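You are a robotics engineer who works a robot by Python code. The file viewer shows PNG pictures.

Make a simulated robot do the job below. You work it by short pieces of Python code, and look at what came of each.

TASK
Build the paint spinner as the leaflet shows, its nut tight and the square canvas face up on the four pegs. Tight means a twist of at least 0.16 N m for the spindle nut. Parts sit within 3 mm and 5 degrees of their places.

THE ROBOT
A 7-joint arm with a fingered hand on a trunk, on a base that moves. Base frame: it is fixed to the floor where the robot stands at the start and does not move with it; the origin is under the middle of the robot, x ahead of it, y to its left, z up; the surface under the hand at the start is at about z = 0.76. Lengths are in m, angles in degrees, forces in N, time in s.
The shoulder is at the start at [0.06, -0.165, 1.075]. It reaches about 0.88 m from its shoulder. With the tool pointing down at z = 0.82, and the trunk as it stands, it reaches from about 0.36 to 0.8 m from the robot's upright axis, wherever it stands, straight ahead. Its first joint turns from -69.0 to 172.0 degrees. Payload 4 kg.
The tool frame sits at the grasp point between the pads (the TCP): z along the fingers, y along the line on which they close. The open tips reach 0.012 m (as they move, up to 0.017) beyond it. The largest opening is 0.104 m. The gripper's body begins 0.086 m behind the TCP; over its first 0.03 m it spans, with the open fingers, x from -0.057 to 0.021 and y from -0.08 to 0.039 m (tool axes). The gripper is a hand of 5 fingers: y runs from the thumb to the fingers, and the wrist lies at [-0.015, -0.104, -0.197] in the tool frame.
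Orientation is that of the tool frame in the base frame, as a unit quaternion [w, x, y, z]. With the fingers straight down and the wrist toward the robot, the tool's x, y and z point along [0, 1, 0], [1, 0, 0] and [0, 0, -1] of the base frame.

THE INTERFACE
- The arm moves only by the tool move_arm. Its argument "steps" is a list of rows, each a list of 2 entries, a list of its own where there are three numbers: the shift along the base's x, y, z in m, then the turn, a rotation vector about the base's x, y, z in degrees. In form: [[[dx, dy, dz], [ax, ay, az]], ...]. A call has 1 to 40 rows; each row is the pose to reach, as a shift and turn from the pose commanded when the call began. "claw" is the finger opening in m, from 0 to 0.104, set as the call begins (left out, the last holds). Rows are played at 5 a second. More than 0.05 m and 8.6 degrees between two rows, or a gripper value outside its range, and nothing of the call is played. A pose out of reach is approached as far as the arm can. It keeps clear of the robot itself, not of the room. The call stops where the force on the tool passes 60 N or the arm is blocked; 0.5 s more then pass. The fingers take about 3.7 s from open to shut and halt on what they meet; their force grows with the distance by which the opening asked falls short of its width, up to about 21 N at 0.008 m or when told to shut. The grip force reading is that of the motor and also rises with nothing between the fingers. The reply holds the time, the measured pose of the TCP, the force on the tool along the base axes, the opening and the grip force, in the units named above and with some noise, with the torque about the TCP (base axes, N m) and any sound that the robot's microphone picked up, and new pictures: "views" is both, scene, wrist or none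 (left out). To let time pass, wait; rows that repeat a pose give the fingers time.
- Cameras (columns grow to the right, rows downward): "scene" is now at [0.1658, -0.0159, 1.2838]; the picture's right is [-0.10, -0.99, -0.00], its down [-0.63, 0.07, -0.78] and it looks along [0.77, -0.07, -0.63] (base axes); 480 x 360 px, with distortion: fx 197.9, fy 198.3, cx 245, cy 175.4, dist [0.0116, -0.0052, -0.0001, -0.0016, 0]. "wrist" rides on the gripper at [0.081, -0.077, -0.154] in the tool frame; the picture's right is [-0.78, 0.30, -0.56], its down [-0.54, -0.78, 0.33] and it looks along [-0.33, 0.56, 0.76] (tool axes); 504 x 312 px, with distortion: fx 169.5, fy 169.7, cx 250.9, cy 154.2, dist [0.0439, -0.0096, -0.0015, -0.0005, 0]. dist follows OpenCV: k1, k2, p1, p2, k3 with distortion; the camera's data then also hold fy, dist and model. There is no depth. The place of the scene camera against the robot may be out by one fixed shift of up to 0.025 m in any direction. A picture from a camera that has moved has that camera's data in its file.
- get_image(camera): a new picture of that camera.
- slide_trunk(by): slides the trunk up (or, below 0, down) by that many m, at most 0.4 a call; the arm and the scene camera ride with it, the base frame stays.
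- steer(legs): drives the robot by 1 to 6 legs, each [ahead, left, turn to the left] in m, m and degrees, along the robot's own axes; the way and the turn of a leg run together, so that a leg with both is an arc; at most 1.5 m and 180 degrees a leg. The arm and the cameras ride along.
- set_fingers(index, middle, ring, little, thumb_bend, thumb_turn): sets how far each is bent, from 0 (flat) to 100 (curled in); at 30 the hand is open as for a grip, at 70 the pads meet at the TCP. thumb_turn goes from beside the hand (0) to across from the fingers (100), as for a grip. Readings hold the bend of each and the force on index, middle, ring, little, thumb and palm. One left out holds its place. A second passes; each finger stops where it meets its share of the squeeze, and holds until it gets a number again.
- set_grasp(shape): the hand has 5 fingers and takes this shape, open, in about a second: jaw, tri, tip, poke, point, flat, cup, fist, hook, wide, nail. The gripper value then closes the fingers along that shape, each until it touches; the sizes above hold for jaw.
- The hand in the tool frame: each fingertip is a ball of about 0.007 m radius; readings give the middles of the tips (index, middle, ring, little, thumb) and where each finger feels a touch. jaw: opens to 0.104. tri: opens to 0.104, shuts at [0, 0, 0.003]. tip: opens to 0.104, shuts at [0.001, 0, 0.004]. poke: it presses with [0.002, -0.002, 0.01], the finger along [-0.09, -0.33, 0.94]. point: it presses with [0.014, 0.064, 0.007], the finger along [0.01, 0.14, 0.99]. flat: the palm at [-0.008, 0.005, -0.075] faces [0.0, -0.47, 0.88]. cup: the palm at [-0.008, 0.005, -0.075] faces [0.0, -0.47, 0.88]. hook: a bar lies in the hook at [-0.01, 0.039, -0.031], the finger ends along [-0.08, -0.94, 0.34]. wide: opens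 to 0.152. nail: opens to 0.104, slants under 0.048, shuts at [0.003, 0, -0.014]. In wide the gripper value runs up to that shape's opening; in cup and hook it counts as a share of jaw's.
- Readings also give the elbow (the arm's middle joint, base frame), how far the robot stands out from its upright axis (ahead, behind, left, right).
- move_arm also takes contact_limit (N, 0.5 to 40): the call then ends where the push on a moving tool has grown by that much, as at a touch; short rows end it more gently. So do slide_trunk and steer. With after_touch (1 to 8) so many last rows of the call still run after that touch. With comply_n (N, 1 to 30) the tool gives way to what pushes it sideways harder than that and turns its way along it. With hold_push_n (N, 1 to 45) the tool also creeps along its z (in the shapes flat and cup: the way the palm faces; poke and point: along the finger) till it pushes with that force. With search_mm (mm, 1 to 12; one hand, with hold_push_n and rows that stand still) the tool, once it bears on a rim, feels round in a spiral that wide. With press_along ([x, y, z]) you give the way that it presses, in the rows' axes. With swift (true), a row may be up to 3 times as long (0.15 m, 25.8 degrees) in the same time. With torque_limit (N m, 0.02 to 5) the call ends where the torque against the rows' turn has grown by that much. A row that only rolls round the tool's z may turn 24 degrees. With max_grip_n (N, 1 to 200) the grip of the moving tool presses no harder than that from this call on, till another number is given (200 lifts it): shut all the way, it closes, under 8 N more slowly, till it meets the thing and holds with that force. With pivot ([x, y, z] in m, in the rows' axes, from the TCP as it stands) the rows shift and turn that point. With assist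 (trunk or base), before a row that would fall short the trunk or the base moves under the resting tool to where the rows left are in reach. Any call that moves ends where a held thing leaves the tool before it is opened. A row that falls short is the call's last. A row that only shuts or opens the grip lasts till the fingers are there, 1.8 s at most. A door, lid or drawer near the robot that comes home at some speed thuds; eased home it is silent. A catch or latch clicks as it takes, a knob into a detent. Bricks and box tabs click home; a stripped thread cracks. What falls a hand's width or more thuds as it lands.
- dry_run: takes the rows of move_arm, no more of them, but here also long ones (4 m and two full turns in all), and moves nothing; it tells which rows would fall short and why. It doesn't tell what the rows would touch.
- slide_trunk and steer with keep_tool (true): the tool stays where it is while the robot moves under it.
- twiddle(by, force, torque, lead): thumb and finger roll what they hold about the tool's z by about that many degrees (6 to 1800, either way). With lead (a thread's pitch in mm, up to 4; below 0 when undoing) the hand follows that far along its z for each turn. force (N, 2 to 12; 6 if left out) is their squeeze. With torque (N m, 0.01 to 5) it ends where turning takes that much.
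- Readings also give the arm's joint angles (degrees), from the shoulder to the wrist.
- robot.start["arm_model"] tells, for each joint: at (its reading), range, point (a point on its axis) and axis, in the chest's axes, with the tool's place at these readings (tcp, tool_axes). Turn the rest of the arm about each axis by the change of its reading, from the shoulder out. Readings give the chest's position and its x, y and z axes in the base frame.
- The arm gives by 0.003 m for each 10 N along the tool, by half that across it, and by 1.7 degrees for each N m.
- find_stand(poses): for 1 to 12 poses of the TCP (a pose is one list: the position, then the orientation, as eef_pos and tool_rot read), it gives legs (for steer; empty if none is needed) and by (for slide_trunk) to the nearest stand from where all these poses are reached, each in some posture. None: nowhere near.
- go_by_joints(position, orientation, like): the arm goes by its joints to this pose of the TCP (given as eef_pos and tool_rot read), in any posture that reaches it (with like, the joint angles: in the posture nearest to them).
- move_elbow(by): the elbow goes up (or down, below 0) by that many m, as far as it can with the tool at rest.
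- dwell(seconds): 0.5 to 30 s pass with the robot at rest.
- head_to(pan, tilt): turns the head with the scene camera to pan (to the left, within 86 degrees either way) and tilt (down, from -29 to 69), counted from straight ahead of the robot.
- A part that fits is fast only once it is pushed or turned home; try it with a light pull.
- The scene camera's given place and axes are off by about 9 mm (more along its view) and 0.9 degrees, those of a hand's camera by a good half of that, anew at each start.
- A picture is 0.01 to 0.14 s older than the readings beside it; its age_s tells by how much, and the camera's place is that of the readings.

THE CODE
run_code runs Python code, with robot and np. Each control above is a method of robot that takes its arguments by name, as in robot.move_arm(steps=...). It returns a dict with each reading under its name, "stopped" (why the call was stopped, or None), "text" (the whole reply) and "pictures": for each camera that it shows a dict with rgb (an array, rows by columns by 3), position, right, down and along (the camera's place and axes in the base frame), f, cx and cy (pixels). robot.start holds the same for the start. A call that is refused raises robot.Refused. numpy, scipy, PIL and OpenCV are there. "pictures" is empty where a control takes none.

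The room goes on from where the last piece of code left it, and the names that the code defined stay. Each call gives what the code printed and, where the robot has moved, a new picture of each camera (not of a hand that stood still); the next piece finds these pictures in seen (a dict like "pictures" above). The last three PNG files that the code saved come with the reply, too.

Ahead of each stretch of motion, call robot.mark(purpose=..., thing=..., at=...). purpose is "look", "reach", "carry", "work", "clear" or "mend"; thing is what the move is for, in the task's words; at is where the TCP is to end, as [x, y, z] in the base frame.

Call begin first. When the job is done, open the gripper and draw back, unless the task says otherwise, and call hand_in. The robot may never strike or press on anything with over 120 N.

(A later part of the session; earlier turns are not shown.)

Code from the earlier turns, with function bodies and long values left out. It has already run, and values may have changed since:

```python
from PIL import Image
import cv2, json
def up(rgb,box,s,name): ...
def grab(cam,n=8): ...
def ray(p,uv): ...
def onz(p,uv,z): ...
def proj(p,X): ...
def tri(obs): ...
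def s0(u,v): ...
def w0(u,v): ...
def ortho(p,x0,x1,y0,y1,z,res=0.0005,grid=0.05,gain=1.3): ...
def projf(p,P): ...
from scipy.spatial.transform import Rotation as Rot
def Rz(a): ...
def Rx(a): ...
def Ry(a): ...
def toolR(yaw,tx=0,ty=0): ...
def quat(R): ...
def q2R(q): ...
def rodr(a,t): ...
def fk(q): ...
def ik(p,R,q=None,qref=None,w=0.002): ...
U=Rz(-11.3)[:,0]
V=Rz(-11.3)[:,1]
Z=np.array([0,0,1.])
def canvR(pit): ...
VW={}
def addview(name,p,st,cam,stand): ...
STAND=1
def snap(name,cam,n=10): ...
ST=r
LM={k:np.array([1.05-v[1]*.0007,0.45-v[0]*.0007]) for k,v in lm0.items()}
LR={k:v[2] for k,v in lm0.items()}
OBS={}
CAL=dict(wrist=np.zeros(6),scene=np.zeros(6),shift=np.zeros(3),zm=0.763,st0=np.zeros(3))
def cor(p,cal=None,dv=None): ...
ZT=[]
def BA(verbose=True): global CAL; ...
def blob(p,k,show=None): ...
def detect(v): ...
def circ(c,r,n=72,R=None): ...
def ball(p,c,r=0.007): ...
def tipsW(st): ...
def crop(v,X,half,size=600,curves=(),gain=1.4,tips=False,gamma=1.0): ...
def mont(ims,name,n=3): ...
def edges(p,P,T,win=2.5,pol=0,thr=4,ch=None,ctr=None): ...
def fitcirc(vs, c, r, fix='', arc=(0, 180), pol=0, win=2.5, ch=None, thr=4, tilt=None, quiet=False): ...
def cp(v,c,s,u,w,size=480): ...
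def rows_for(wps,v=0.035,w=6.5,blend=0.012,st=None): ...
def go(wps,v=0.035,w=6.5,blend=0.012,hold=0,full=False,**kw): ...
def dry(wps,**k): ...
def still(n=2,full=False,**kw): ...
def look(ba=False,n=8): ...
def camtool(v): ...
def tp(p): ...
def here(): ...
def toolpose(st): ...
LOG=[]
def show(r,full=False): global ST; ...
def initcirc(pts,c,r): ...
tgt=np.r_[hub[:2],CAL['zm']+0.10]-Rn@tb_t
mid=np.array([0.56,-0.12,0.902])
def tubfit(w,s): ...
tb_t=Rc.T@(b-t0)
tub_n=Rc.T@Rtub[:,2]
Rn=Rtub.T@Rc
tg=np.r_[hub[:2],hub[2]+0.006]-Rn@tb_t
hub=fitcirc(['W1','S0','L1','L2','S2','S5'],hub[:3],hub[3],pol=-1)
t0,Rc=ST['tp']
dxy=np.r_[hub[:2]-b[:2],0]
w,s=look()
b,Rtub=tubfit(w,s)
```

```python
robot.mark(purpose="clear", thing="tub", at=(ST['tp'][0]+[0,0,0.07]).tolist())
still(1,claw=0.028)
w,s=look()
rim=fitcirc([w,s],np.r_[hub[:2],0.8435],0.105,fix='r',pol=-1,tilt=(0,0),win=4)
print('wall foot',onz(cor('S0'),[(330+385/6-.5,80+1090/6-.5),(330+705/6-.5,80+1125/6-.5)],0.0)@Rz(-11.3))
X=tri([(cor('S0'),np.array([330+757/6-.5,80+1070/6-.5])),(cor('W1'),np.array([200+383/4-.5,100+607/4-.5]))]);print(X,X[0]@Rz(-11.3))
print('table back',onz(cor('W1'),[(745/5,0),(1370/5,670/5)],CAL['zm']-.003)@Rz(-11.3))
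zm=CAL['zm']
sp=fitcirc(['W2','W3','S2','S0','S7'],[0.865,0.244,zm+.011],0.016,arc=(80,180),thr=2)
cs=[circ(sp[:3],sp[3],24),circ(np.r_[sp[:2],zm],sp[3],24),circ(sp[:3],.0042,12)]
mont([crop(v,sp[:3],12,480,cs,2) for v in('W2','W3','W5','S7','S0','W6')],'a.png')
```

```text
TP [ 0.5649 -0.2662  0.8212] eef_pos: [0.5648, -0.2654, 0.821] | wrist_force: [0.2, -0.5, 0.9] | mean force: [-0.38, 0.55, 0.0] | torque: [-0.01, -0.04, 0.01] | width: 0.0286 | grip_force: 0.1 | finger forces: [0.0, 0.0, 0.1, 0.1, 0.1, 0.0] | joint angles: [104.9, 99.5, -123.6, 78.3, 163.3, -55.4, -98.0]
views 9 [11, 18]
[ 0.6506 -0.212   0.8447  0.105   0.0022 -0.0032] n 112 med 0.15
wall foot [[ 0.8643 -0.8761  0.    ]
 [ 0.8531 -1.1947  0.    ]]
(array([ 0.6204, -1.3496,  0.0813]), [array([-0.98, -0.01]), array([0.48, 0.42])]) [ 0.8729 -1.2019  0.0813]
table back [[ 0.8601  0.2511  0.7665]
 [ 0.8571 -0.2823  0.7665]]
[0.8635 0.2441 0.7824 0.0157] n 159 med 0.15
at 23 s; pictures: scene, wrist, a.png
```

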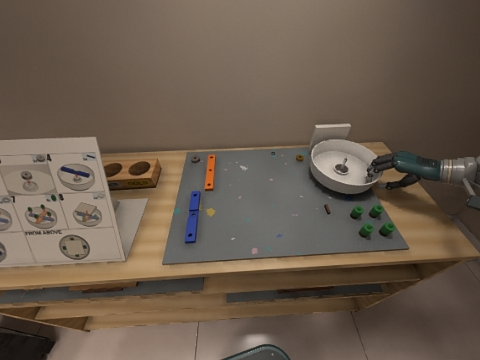

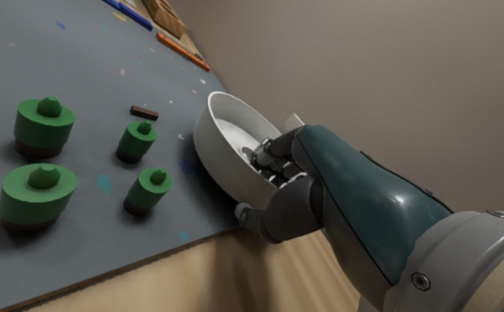

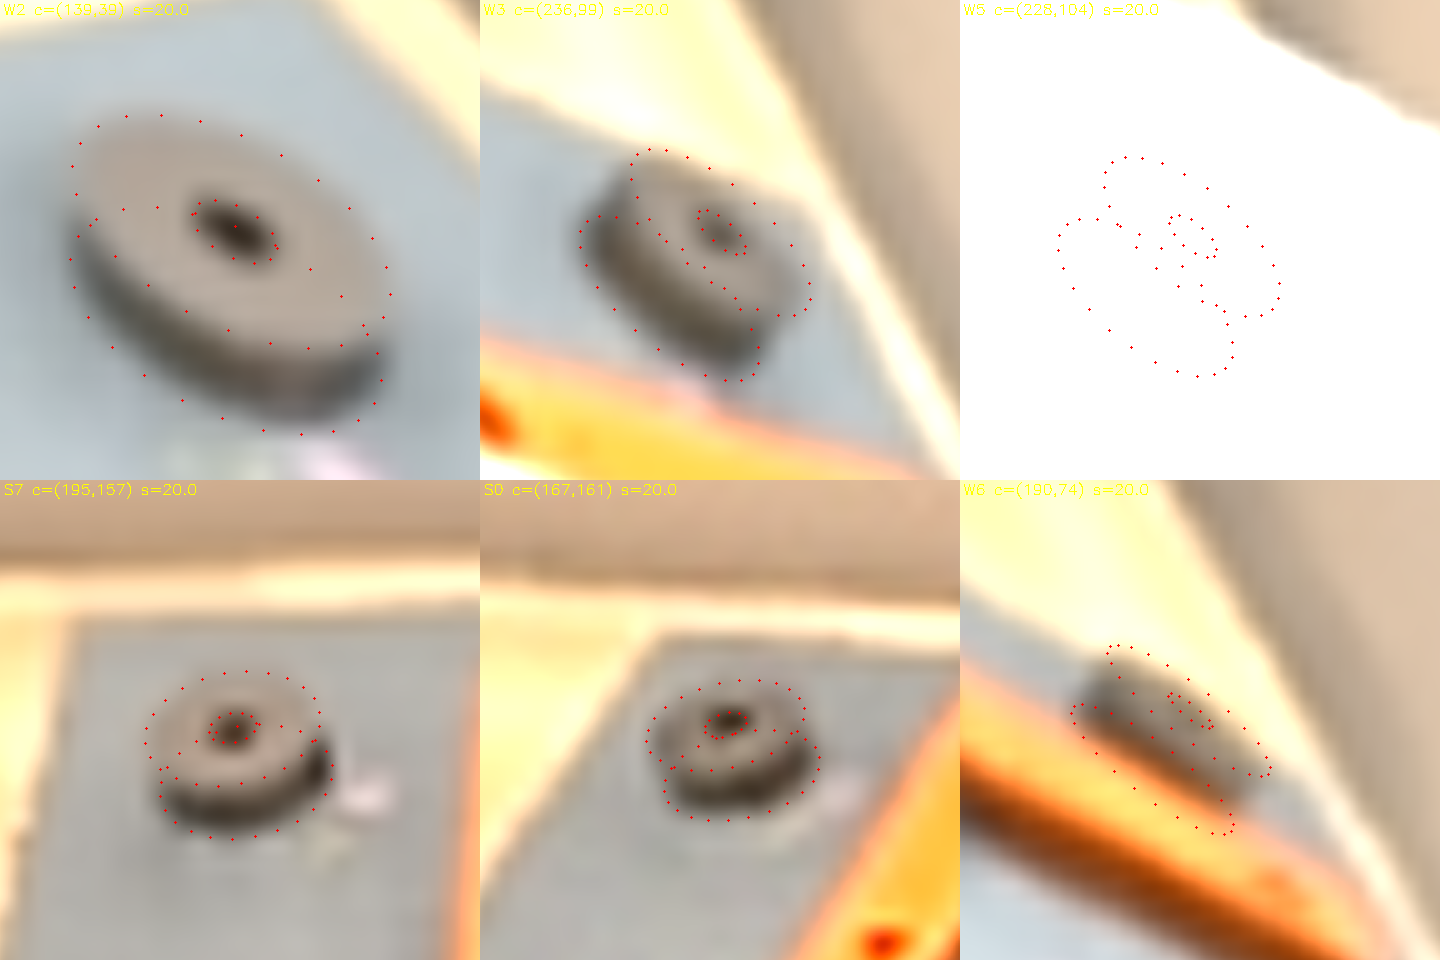

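```python
Rs=toolR(-8)
t0,Rc=ST['tp']
spg=np.r_[sp[:2],zm+0.0115]
dry([(t0+[0,0,0.08],None),([0.66,-0.05,0.92],toolR(10)),(spg+[0,0,.04],Rs),(spg,Rs)])
go([(t0+[-0.004,-0.003,0.085],None),([0.66,-0.05,0.92],toolR(10))],blend=0.02)
robot.mark(purpose="reach", thing="spacer", at=spg.tolist())
show(robot.set_grasp(shape='tri'),True)
w,s=look()
go([(spg+[-0.03,0,0.05],Rs)],claw=0.042,full=True)
w,s=look(True)
```

```text
every row is in reach
fingertips at the last pose, as now bent (base frame): [[0.885, 0.248, 0.777], [0.883, 0.23, 0.777], [0.881, 0.214, 0.78], [0.882, 0.2, 0.792], [0.842, 0.248, 0.778]]
TP [ 0.6598 -0.0493  0.9193] eef_pos: [0.6602, -0.0502, 0.9197] | wrist_force: [0.0, 1.4, -0.4] | torque: [0.01, 0.0, 0.03] | width: 0.0287 | grip_force: 0.1 | finger forces: [0.0, 0.0, 0.0, 0.0, 0.0, 0.0] | joint angles: [97.5, 76.4, -90.8, 112.3, 77.0, -62.2, 29.5]
TP [ 0.6601 -0.0491  0.9192] time_s: 26.9 | eef_pos: [0.6603, -0.0501, 0.9195] | tool_rot: [-0.003, 0.642, 0.767, 0.003] | wrist_force: [-0.6, -0.6, -0.1] | torque: [0.0, 0.0, 0.03] | width: 0.0977 | grip_force: 0.1 | shape: tri | bend: [30.0, 30.0, 93.0, 94.0, 34.0, 98.0] | finger forces: [0.1, 0.0, 0.0, 0.0, 0.0, 0.1] | fingertips: [[0.0079, 0.0578, 0.0026], [-0.0093, 0.0585, 0.0038], [-0.0248, -0.0073, -0.0531], [-0.0374, -0.0095, -0.0573], [0.0011, -0.0574, 0.0024]] | joint angles: [97.4, 76.4, -90.7, 112.3, 77.0, -62.2, 29.4] | elbow: [0.2865, -0.2515, 1.0879] | trunk travel left (down, up): [-0.57, 0.34] | robot x, y, heading: [0.1338, 0.2404, 0.1] | stands out: [0.607, 0.24, 0.24, 0.562] | chest position: [0.1344, 0.2376, 1.075] | chest axes: [[1.0, -0.0012, -0.0019], [0.0012, 1.0, 0.0036], [0.0018, -0.0036, 1.0]] | head pan, tilt: [-15.0, 44.9]
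views 10 [14, 18]
TP [0.8348 0.2435 0.8323] time_s: 30.2 | eef_pos: [0.8337, 0.2435, 0.8323] | tool_rot: [-0.002, 0.755, 0.656, -0.002] | wrist_force: [-0.4, 0.1, 0.6] | torque: [0.02, 0.01, 0.01] | width: 0.0413 | grip_force: 0.0 | shape: tri | bend: [54.0, 53.0, 95.0, 96.0, 55.0, 100.0] | finger forces: [0.0, 0.1, 0.0, 0.0, 0.1, 0.0] | fingertips: [[0.0091, 0.0283, 0.0038], [-0.0093, 0.0278, 0.0038], [-0.0243, -0.0067, -0.0554], [-0.0361, -0.0078, -0.062], [-0.0003, -0.0288, 0.0028]] | joint angles: [88.9, 16.1, -95.5, 70.0, 56.4, -68.8, 70.3] | elbow: [0.5231, 0.0035, 1.0665] | joints allow a turn about the tool's z of: [60.0, -90.0] | trunk travel left (down, up): [-0.57, 0.34] | robot x, y, heading: [0.1338, 0.2404, 0.1] | stands out: [0.767, 0.24, 0.24, 0.313] | chest position: [0.1347, 0.239, 1.0722] | chest axes: [[1.0, -0.0012, -0.0035], [0.0012, 1.0, 0.0016], [0.0035, -0.0016, 1.0]] | head pan, tilt: [-15.0, 44.9]
views 11 [1, 20]
L1 9 rms 0.06 dv [-0.   0.1 -0. ] [ 0.03 -0.01  0.02] []
L2 9 rms 0.04 dv [-0.  0. -0.] [0.01 0.03 0.  ] []
S0 10 rms 0.1 dv [ 0.   0.1 -0. ] [ 0.04 -0.   -0.02] []
S10 18 rms 0.07 dv [-0.1 -0.   0. ] [-0.01  0.    0.  ] []
S11 20 rms 0.09 dv [-0. -0.  0.] [-0.02  0.01  0.03] []
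S2 10 rms 0.09 dv [ 0.  -0.1 -0.1] [-0.01  0.01 -0.01] []
S3 7 rms 0.08 dv [-0. -0.  0.] [-0.02 -0.    0.01] []
S4 6 rms 0.05 dv [-0. -0.  0.] [-0.01 -0.   -0.01] []
S5 11 rms 0.06 dv [ 0. -0.  0.] [-0.01  0.01  0.01] []
S6 18 rms 0.06 dv [ 0. -0. -0.] [ 0.   -0.   -0.01] []
S7 18 rms 0.06 dv [ 0. -0. -0.] [ 0.    0.   -0.01] []
S8 18 rms 0.05 dv [-0.  0.  0.] [ 0.01 -0.   -0.01] []
S9 18 rms 0.06 dv [ 0. -0.  0.] [ 0.   -0.   -0.01] []
W1 9 rms 0.08 dv [ 0.  -0.2  0. ] [-0.05  0.    0.02] []
W10 14 rms 0.06 dv [-0.  -0.2  0.2] [-0.05 -0.01  0.04] []
W11 1 rms 0.04 dv [-0.1 -0.1  0.1] [-0.04  0.02 -0.03] []
W2 12 rms 0.08 dv [0.2 0.4 0.2] [ 0.13 -0.07 -0.06] []
W3 8 rms 0.08 dv [ 1.  -0.4 -0.7] [-0.12 -0.11 -0.08] []
W4 6 rms 0.12 dv [-0.5  0.7 -0.5] [ 0.07  0.08 -0.03] []
W5 12 rms 0.06 dv [-0.6 -0.1 -0.1] [-0.04  0.1   0.05] []
W6 17 rms 0.05 dv [0.  0.3 0.2] [ 0.02 -0.01  0.05] []
W7 15 rms 0.09 dv [-0.3 -0.4  0.3] [ 0.02  0.01 -0.02] []
W8 13 rms 0.07 dv [ 0.3 -0.3  0.3] [-0.01 -0.04  0.05] []
W9 11 rms 0.06 dv [-0.   0.3 -0. ] [ 0.02 -0.02  0.01] []
{'wrist': array([ 0.0007, -0.0039,  0.0045, -0.0004,  0.0066, -0.0005]), 'scene': array([-0.0069, -0.008 ,  0.0087, -0.0278,  0.0037,  0.01  ]), 'shift': array([-0.0098, -0.0008, -0.0089]), 'zm': np.float64(0.7700948813991881), 'st0': array([-0.0006,  0.0001,  0.0002])}
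sd wrist [0.002  0.0008 0.0014 0.0012 0.0012 0.0009] zm 0.0019830974425386005 lm [0.0008 0.0011 0.0008 0.0012]
at 30 s; pictures: scene, wrist
```

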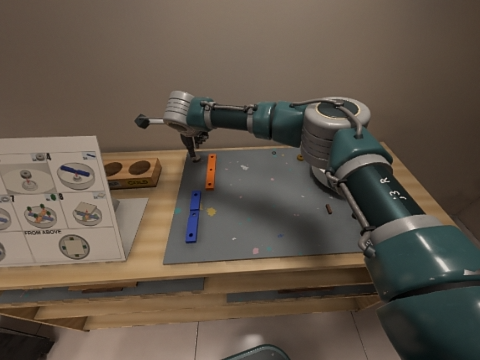

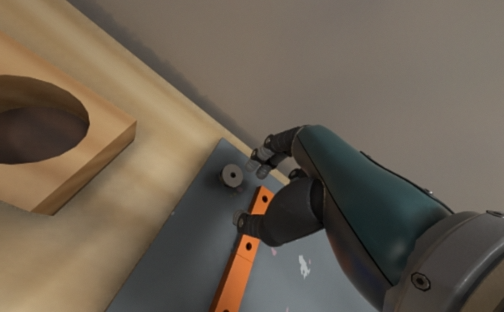

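```python
def snap(name,cam,n=8):
    last=None
    for i in range(10):
        q=robot.get_image(camera=cam)['pictures'][cam];cur=np.r_[q['position'],q['along']*.3]
        if last is not None and np.abs(cur-last).max()<0.6e-4 and i>=2: break
        last=cur
    ps=[robot.get_image(camera=cam)['pictures'][cam] for _ in range(n)]
    p=dict(ps[-1]); p['rgb']=np.mean([q['rgb'].astype(float) for q in ps],0)
    for k in('position','right','down','along'): p[k]=np.mean([q[k] for q in ps],0)
    if cam=='wrist': ST['tp']=tp(p)
    return addview(name,p,ST,cam,STAND)
def here():
    last=None
    for i in range(8):
        q=robot.get_image(camera='wrist')['pictures']['wrist'];cur=np.r_[q['position'],q['along']*.3]
        if last is not None and np.abs(cur-last).max()<1.1e-4: break
        last=cur
    return tp(q)
zm=CAL['zm']
for k in list(OBS):
    if k[0] in('S3','S4','S8','S9','S5'): OBS.pop(k)
print(here()[0],tp('W11')[0])
fitcirc(['W11'],np.r_[sp[:2],zm+.012],0.015,fix='z',thr=2)
sp=fitcirc(['W11','W10','W2'],np.r_[sp[:2],zm+.012],0.015,thr=2,arc=(60,180))
cs=[circ(sp[:3],sp[3],24),circ(np.r_[sp[:2],zm],sp[3],24),circ(sp[:3],.0042,12)]
mont([crop('W11',sp[:3],25,700,cs,1.5),crop('W11',ST['tp'][0],60,700,cs,1.5,tips=True)],'a.png')
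up(VW['W10']['rgb'],(0,0,330,312),4,'b.png')
E=np.array([np.array(e)-t[0] for t,e,_ in LOG]);print(E.mean(0),E.std(0),np.mean([t[1].T@(np.array(e)-t[0]) for t,e,_ in LOG],0))
```

```text
[0.8348 0.2435 0.8323] [0.8348 0.2435 0.8323]
[0.8658 0.2446 0.7821 0.0162] n 72 med 0.08
[0.8664 0.2441 0.7812 0.0162] n 142 med 0.11
[-0.0002 -0.0002  0.0001] [0.0006 0.001  0.0009] [-0.0001 -0.0001 -0.0002]
at 30 s; pictures: a.png, b.png
```

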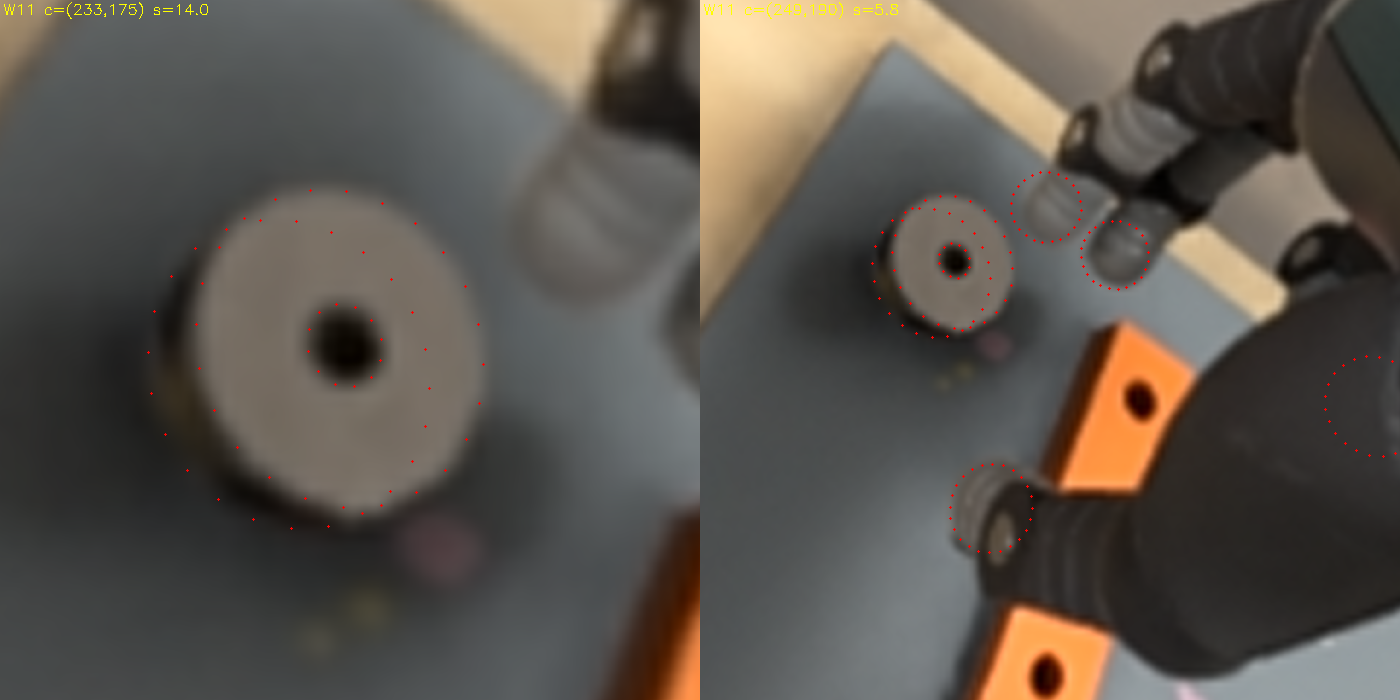

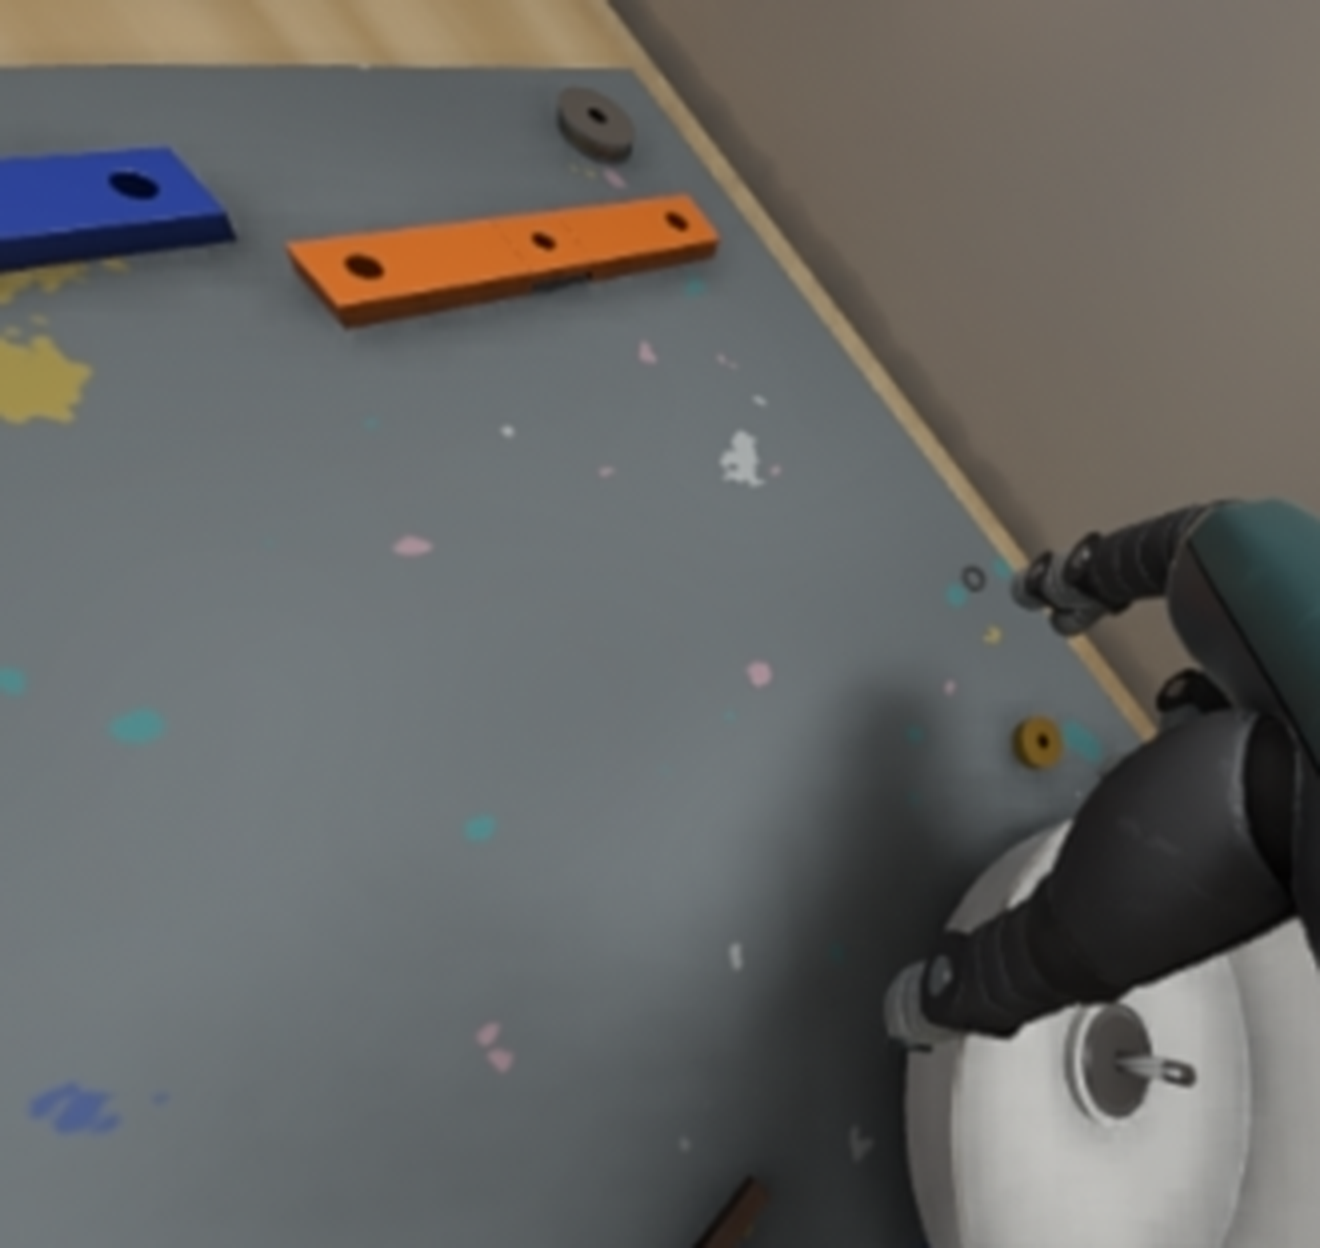

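```python
spg=np.r_[sp[:2],zm+0.011]-0.0008*Rs[:,1]
go([(spg+[0,0,.028],Rs),(spg+[0,0,.007],Rs)],v=0.018,blend=0.006)
go([(spg+[0,0,-.005],Rs)],v=0.002,contact_limit=2,full=True)
w,s=look()
mont([crop(w,sp[:3],45,700,cs,1.5,tips=True),crop(s,ST['tp'][0],40,700,cs,1.5,tips=True)],'a.png')
```

```text
TP [0.8644 0.2455 0.7868] eef_pos: [0.8644, 0.2451, 0.7873] | wrist_force: [0.9, 0.2, -0.3] | torque: [0.01, -0.02, 0.0] | width: 0.0413 | grip_force: 0.0 | finger forces: [0.1, 0.1, 0.0, 0.0, 0.0, 0.0] | joint angles: [84.2, 11.2, -95.6, 57.9, 54.5, -62.4, 66.1]
TP [0.8671 0.2428 0.7812] time_s: 33.8 | eef_pos: [0.867, 0.2437, 0.7812] | tool_rot: [0.0, 0.755, 0.656, 0.0] | wrist_force: [0.5, -0.8, 0.5] | torque: [-0.01, 0.0, 0.0] | width: 0.041 | grip_force: 0.0 | shape: tri | bend: [54.0, 53.0, 95.0, 96.0, 55.0, 100.0] | finger forces: [0.0, 0.3, 0.0, 0.0, 0.8, 0.0] | fingertips: [[0.0091, 0.0283, 0.0038], [-0.0093, 0.0278, 0.0038], [-0.0243, -0.0067, -0.0554], [-0.0361, -0.0078, -0.062], [-0.0004, -0.0279, 0.0033]] | touch: [-, -, -, -, [0.0041, -0.0318, 0.0126]] | joint angles: [83.4, 11.1, -95.5, 57.3, 54.0, -61.8, 66.1] | elbow: [0.5241, 0.0296, 1.0347] | joints allow a turn about the tool's z of: [50.0, -70.0] | trunk travel left (down, up): [-0.568, 0.342] | robot x, y, heading: [0.1338, 0.2404, 0.1] | stands out: [0.798, 0.24, 0.24, 0.284] | chest position: [0.1348, 0.2392, 1.0721] | chest axes: [[1.0, -0.0012, -0.0036], [0.0012, 1.0, 0.0013], [0.0036, -0.0014, 1.0]] | head pan, tilt: [-15.0, 44.9] | stopped in row 7: the force on the tool changed by as much as was asked; the commanded pose now lies on the row's line, as far along as the tool got
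views 12 [2, 16]
at 34 s; pictures: scene, wrist, a.png
```

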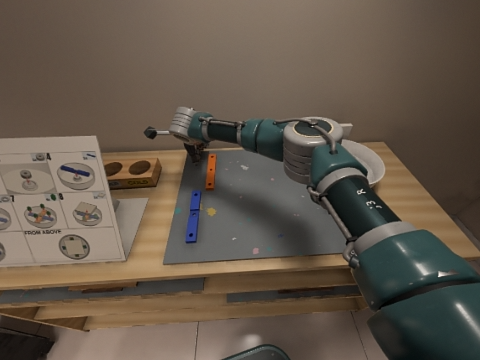

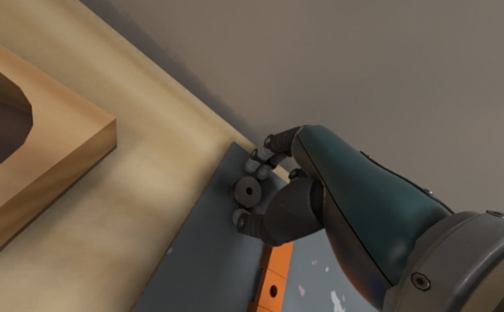

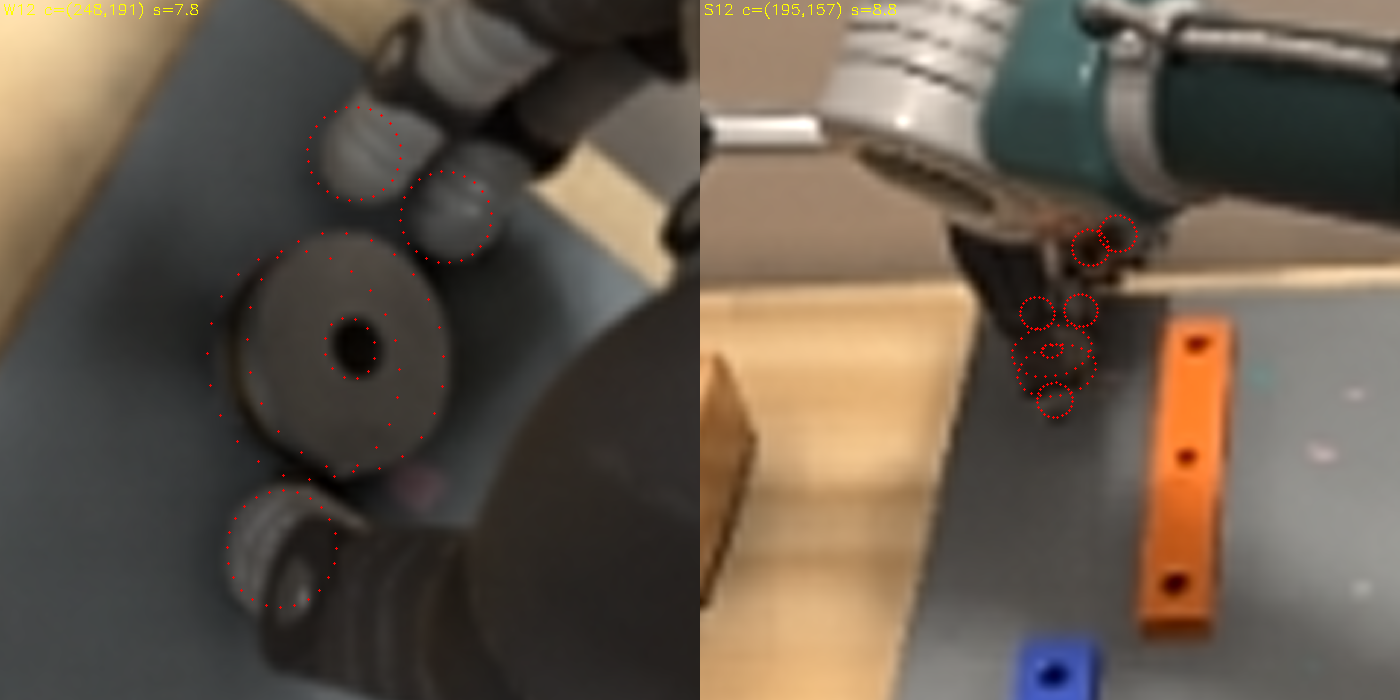

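```python
import re,ast
ZT.append((0.7700,0.0006))
def cmdpose(n=6):
    A=[];F=np.array(ST['fingertips'])
    for i in range(n):
        d=np.ones(3)*0.001*i/n
        t=robot.dry_run(steps=[[d.tolist(),[0,0,0]]])['text']
        A.append(np.array(ast.literal_eval(re.search(r'base frame\): (\[\[.*\]\])',t).group(1)))-d)
    A=np.mean(A,0);R=Rot.align_vectors(A-A.mean(0),F-F.mean(0))[0].as_matrix()
    return A.mean(0)-R@F.mean(0),R
c=cmdpose();print(c[0],ST['tp'][0],Rot.from_matrix(c[1]@ST['tp'][1].T).as_rotvec(degrees=True))
show(robot.move_arm(steps=[[[0,0,0.0005],[0,0,0]]]*2,claw=0.0,max_grip_n=12),True)
robot.mark(purpose="carry", thing="spacer", at=[hub[0],hub[1],hub[2]+0.0115])
w,s=look()
mont([crop(w,sp[:3],45,700,cs,2,tips=True)],'a.png')
```

```text
[0.8652 0.2437 0.7807] [0.8671 0.2428 0.7812] [ 0.3503  0.3462 -0.1306]
TP [0.8671 0.2424 0.7816] time_s: 35.5 | eef_pos: [0.8669, 0.2433, 0.7815] | tool_rot: [0.0, 0.755, 0.656, 0.0] | wrist_force: [0.7, -0.6, -0.3] | torque: [0.05, -0.01, 0.0] | width: 0.0213 | grip_force: 9.6 | shape: tri | bend: [60.0, 62.0, 99.0, 100.0, 61.0, 100.0] | finger forces: [5.5, 4.6, 0.0, 0.1, 10.2, 0.1] | fingertips: [[0.0087, 0.0193, 0.0046], [-0.0083, 0.0176, 0.0036], [-0.0246, -0.0069, -0.0607], [-0.0367, -0.0082, -0.0673], [-0.0002, -0.021, 0.0032]] | touch: [[0.0069, 0.0149, 0.0051], [-0.0045, 0.0142, 0.0046], -, -, [-0.0001, -0.0147, 0.0032]] | joint angles: [83.5, 11.1, -95.5, 57.4, 54.0, -61.8, 66.0] | elbow: [0.525, 0.0277, 1.0337] | joints allow a turn about the tool's z of: [50.0, -70.0] | trunk travel left (down, up): [-0.568, 0.342] | robot x, y, heading: [0.1338, 0.2404, 0.1] | stands out: [0.791, 0.24, 0.24, 0.284] | chest position: [0.1349, 0.2393, 1.0722] | chest axes: [[1.0, -0.0012, -0.0036], [0.0012, 1.0, 0.0013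], [0.0036, -0.0013, 1.0]] | head pan, tilt: [-15.0, 44.9]
views 13 [2, 16]
at 36 s; pictures: scene, wrist, a.png
```

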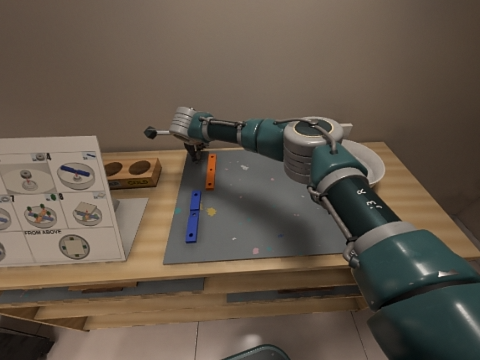

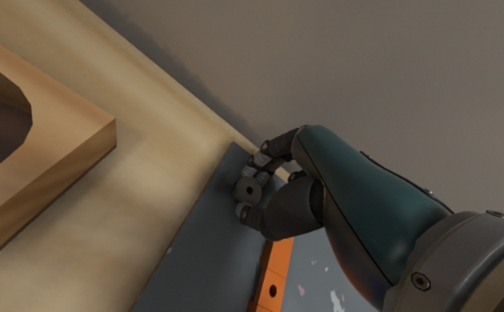

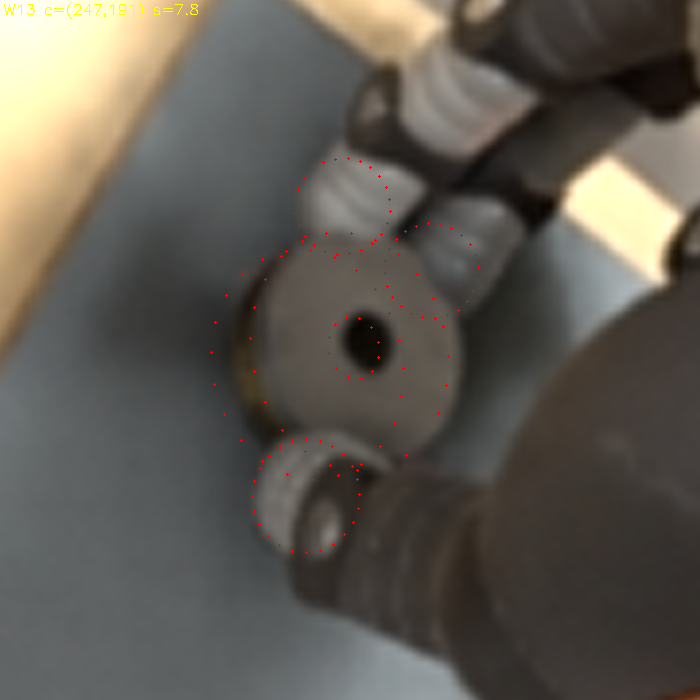

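```python
BA(False);zm=CAL['zm']
sp=fitcirc(['W11','W10','W12','W2'],sp[:3],sp[3],thr=2,arc=(60,180))
h0=fitcirc(['W11','W10','W12','W2'],sp[:3],0.0035,thr=2,pol=1,win=1.5)
h1=fitcirc(['W13'],h0[:3],0.0035,fix='z',thr=2,pol=1,win=2.5)
t0,Rc=tp('W13');in_t=Rc.T@(h1[:3]-t0);print('hole top in tool',in_t)
hub=fitcirc(['W10','S9','S10','W9'],np.r_[hub[:2],zm+.036],0.0205,pol=1)
rim=fitcirc(['W10','S9','S10','W9'],np.r_[hub[:2],zm+.074],0.105,pol=-1)
R40=toolR(40)
tg=np.r_[hub[:2],zm+0.078+0.011+0.022]-R40@in_t
go([(t0+[-0.005,0,0.04],None),([0.74,0.05,0.90],toolR(15)),(tg+[0,0.02,0.015],R40),(tg,R40)],blend=0.02)
w,s=look()
cs=[circ(np.r_[hub[:2],zm+z],0.003,12) for z in(0.036,0.078)]+[circ(hub[:3],hub[3],36)]
c2=[circ(tp(w)[0]+tp(w)[1]@in_t,r,24) for r in(0.0033,0.016)]
mont([crop(v,np.r_[hub[:2],zm+.06],22,480,cs,1.2) for v in('W10','W9','S10','W1')]+[crop(v,np.r_[hub[:2],zm+.085],h,480,cs+c2,1.3) for v,h in((w,35),(s,18))],'a.png')
```

```text
{'wrist': array([ 0.0006, -0.0038,  0.0045, -0.0006,  0.007 ,  0.0001]), 'scene': array([-0.0069, -0.0081,  0.0085, -0.0277,  0.004 ,  0.0104]), 'shift': array([-0.0096, -0.0008, -0.0092]), 'zm': np.float64(0.7700502713894345), 'st0': array([-0.0006,  0.0002,  0.0001])}
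sd wrist [0.0008 0.0006 0.0008 0.0011 0.0011 0.0008] zm 0.0005709418935715405 lm [0.0008 0.0008 0.0007 0.0007]
[0.8665 0.2437 0.7814 0.0162] n 189 med 0.17
[0.8662 0.2439 0.7819 0.0039] n 288 med 0.15
[0.8672 0.2428 0.7819 0.004 ] n 72 med 0.03
hole top in tool [ 0.0004  0.     -0.0003]
[ 0.6502 -0.2136  0.8081  0.0202] n 249 med 0.13
[ 0.6504 -0.2136  0.8461  0.1053] n 195 med 0.17
TP [0.8214 0.1833 0.8465] eef_pos: [0.8211, 0.1845, 0.847] | wrist_force: [0.6, 0.5, -0.7] | torque: [-0.02, 0.01, 0.05] | width: 0.0014 | grip_force: 0.2 | finger forces: [0.1, 0.1, 0.1, 0.0, 0.0, 0.0] | joint angles: [90.1, 28.1, -94.1, 80.1, 58.5, -65.0, 60.9] | stopped in row 5: the held thing left the tool; the commanded pose is now the measured one
views 14 [3, 18]
at 37 s; pictures: scene, wrist, a.png
```

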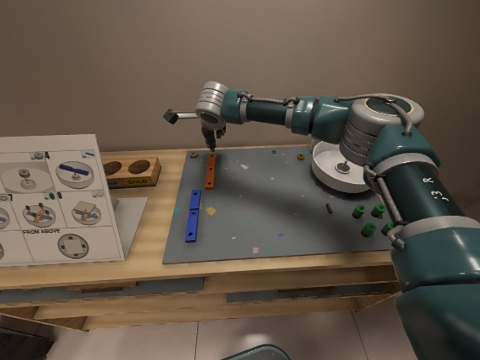

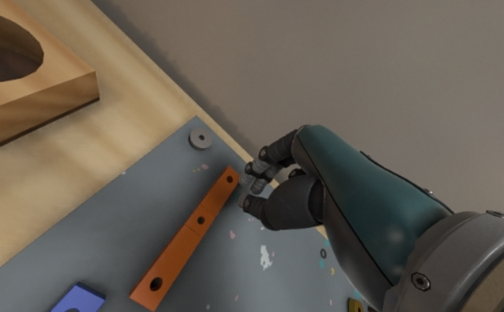

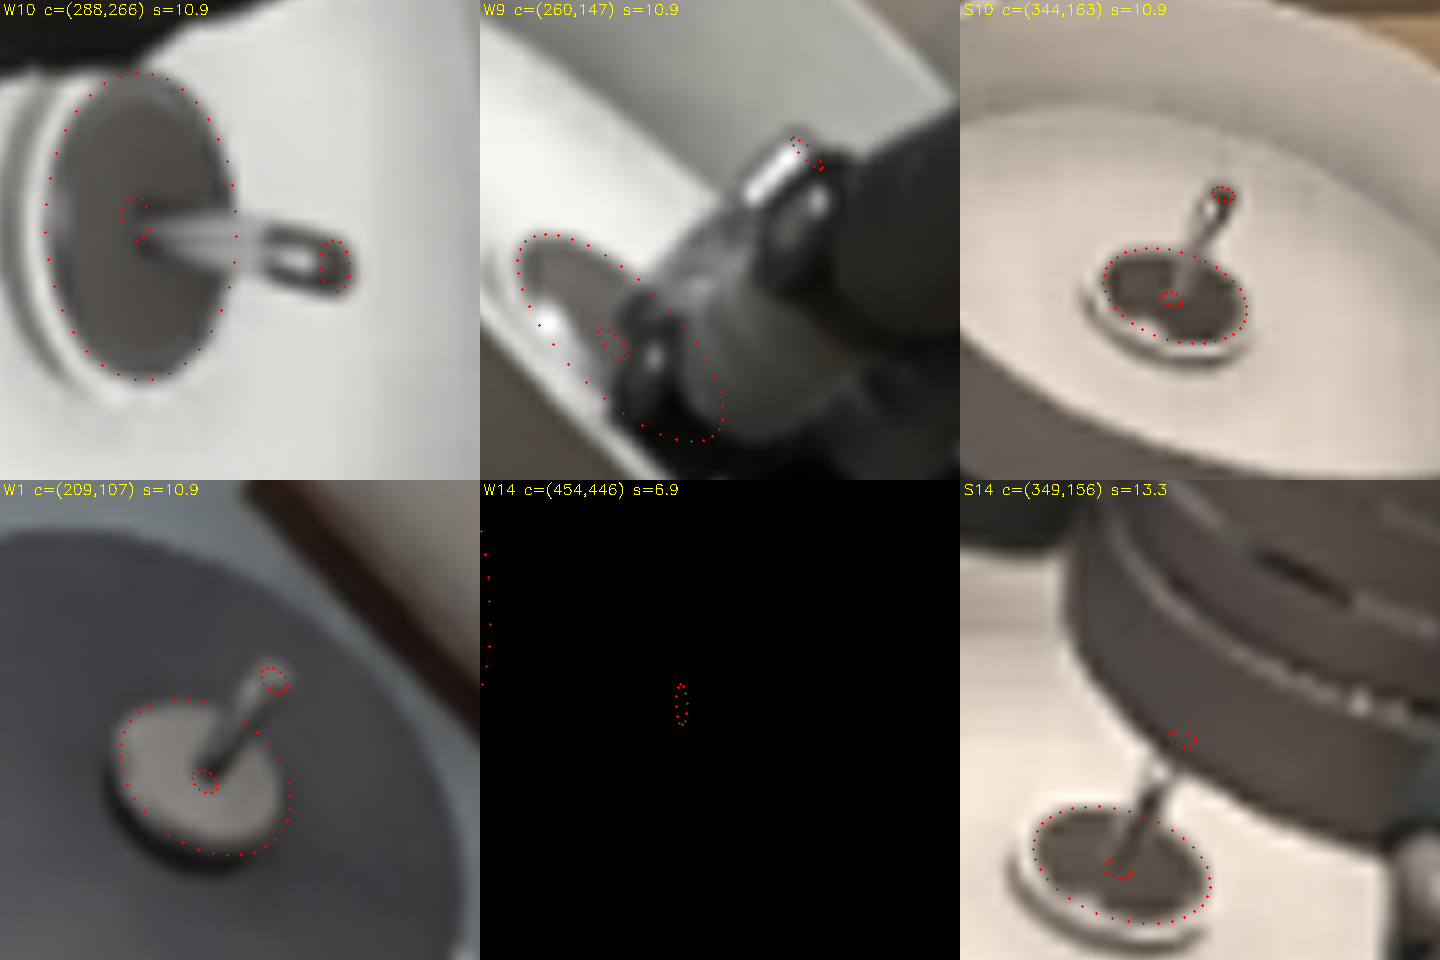

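```python
print(ST['text'])
c=onz(cor(w),(201,138),zm+0.012)
sp2=fitcirc([w,s],c,0.016,fix='z',thr=2,arc=(60,180));h2=fitcirc([w],sp2[:3],0.004,fix='z',pol=1,thr=2)
print(sp2[:3]-sp[:3],sp2[:3]@U)
cs=[circ(sp2[:3],sp2[3],24),circ(np.r_[sp2[:2],zm],sp2[3],24),circ(sp[:3],.004,12)]
mont([crop(w,sp2[:3],25,700,cs,1.5),crop('W13',sp[:3],30,700,[],2.2)],'a.png')
```

```text
time_s: 37.1
eef_pos: [0.8211, 0.1845, 0.847]
tool_rot: [0.001, 0.711, 0.704, 0.002]
wrist_force: [0.6, 0.5, -0.7]
torque: [-0.02, 0.01, 0.05]
width: 0.0014
grip_force: 0.2
shape: tri
bend: [67.0, 69.0, 95.0, 96.0, 69.0, 100.0]
finger forces: [0.1, 0.1, 0.1, 0.0, 0.0, 0.0]
fingertips: [[0.0093, 0.009, 0.0039], [-0.0092, 0.008, 0.0038], [-0.0249, -0.0067, -0.0563], [-0.0358, -0.0083, -0.0627], [-0.0002, -0.01, 0.0035]]
joint angles: [90.1, 28.1, -94.1, 80.1, 58.5, -65.0, 60.9]
elbow: [0.4986, -0.0681, 1.0657]
joints allow a turn about the tool's z of: [90.0, -100.0]
trunk travel left (down, up): [-0.564, 0.346]
robot x, y, heading: [0.1338, 0.2404, 0.1]
stands out: [0.739, 0.24, 0.24, 0.379]
chest position: [0.1344, 0.239, 1.0689]
chest axes: [[1.0, -0.001, -0.0035], [0.0011, 1.0, 0.0017], [0.0035, -0.0017, 1.0]]
head pan, tilt: [-15.0, 44.9]
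stopped in row 5: the held thing left the tool; the commanded pose is now the measured one
[0.8854 0.2491 0.7821 0.0158] n 79 med 0.16
[0.8858 0.249  0.7821 0.0038] n 72 med 0.08
[0.019  0.0054 0.0006] 0.8194736779717653
at 37 s; pictures: a.png
```

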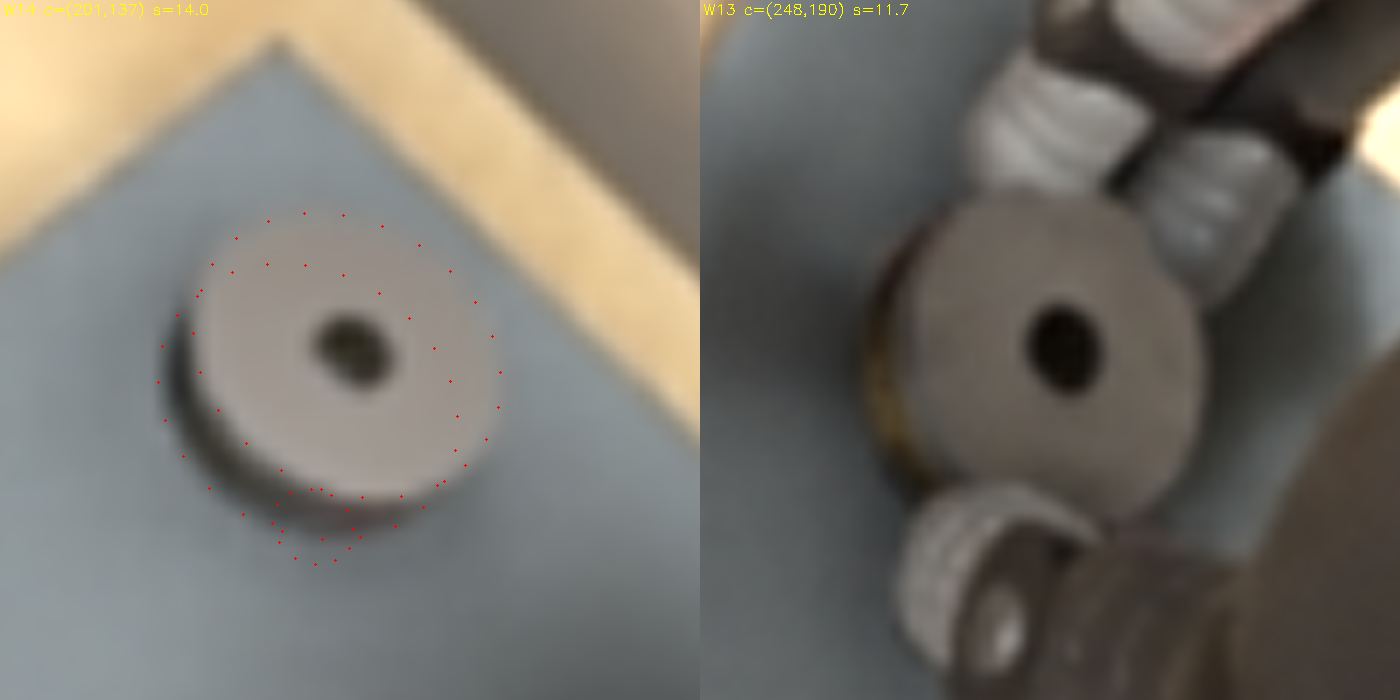

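```python
def hp(v):
    g=VW[v]['rgb'].mean(-1);return cv2.GaussianBlur(g,(0,0),0.8)-cv2.GaussianBlur(g,(0,0),4)
ims=[np.clip(128+hp(v)*120,0,255).astype(np.uint8) for v in('W11','W12','W13','W14')]
Image.fromarray(np.vstack([np.hstack(ims[:2]),np.hstack(ims[2:])])).resize((1512,936)).save('a.png')
def line(a,b,n=30): return np.linspace(np.array(a,float),np.array(b,float),n)
cs=[line(U*u+V*-1.2,U*u+V*-0.5) for u in(0.86,)]
mont([crop(v,U*0.86+V*-1.05+Z*.04,h,700,cs,3) for v,h in(('S0',40),('W1',50),('W2',45),('W6',50))],'b.png',2)
```

```text
at 37 s; pictures: a.png, b.png
```

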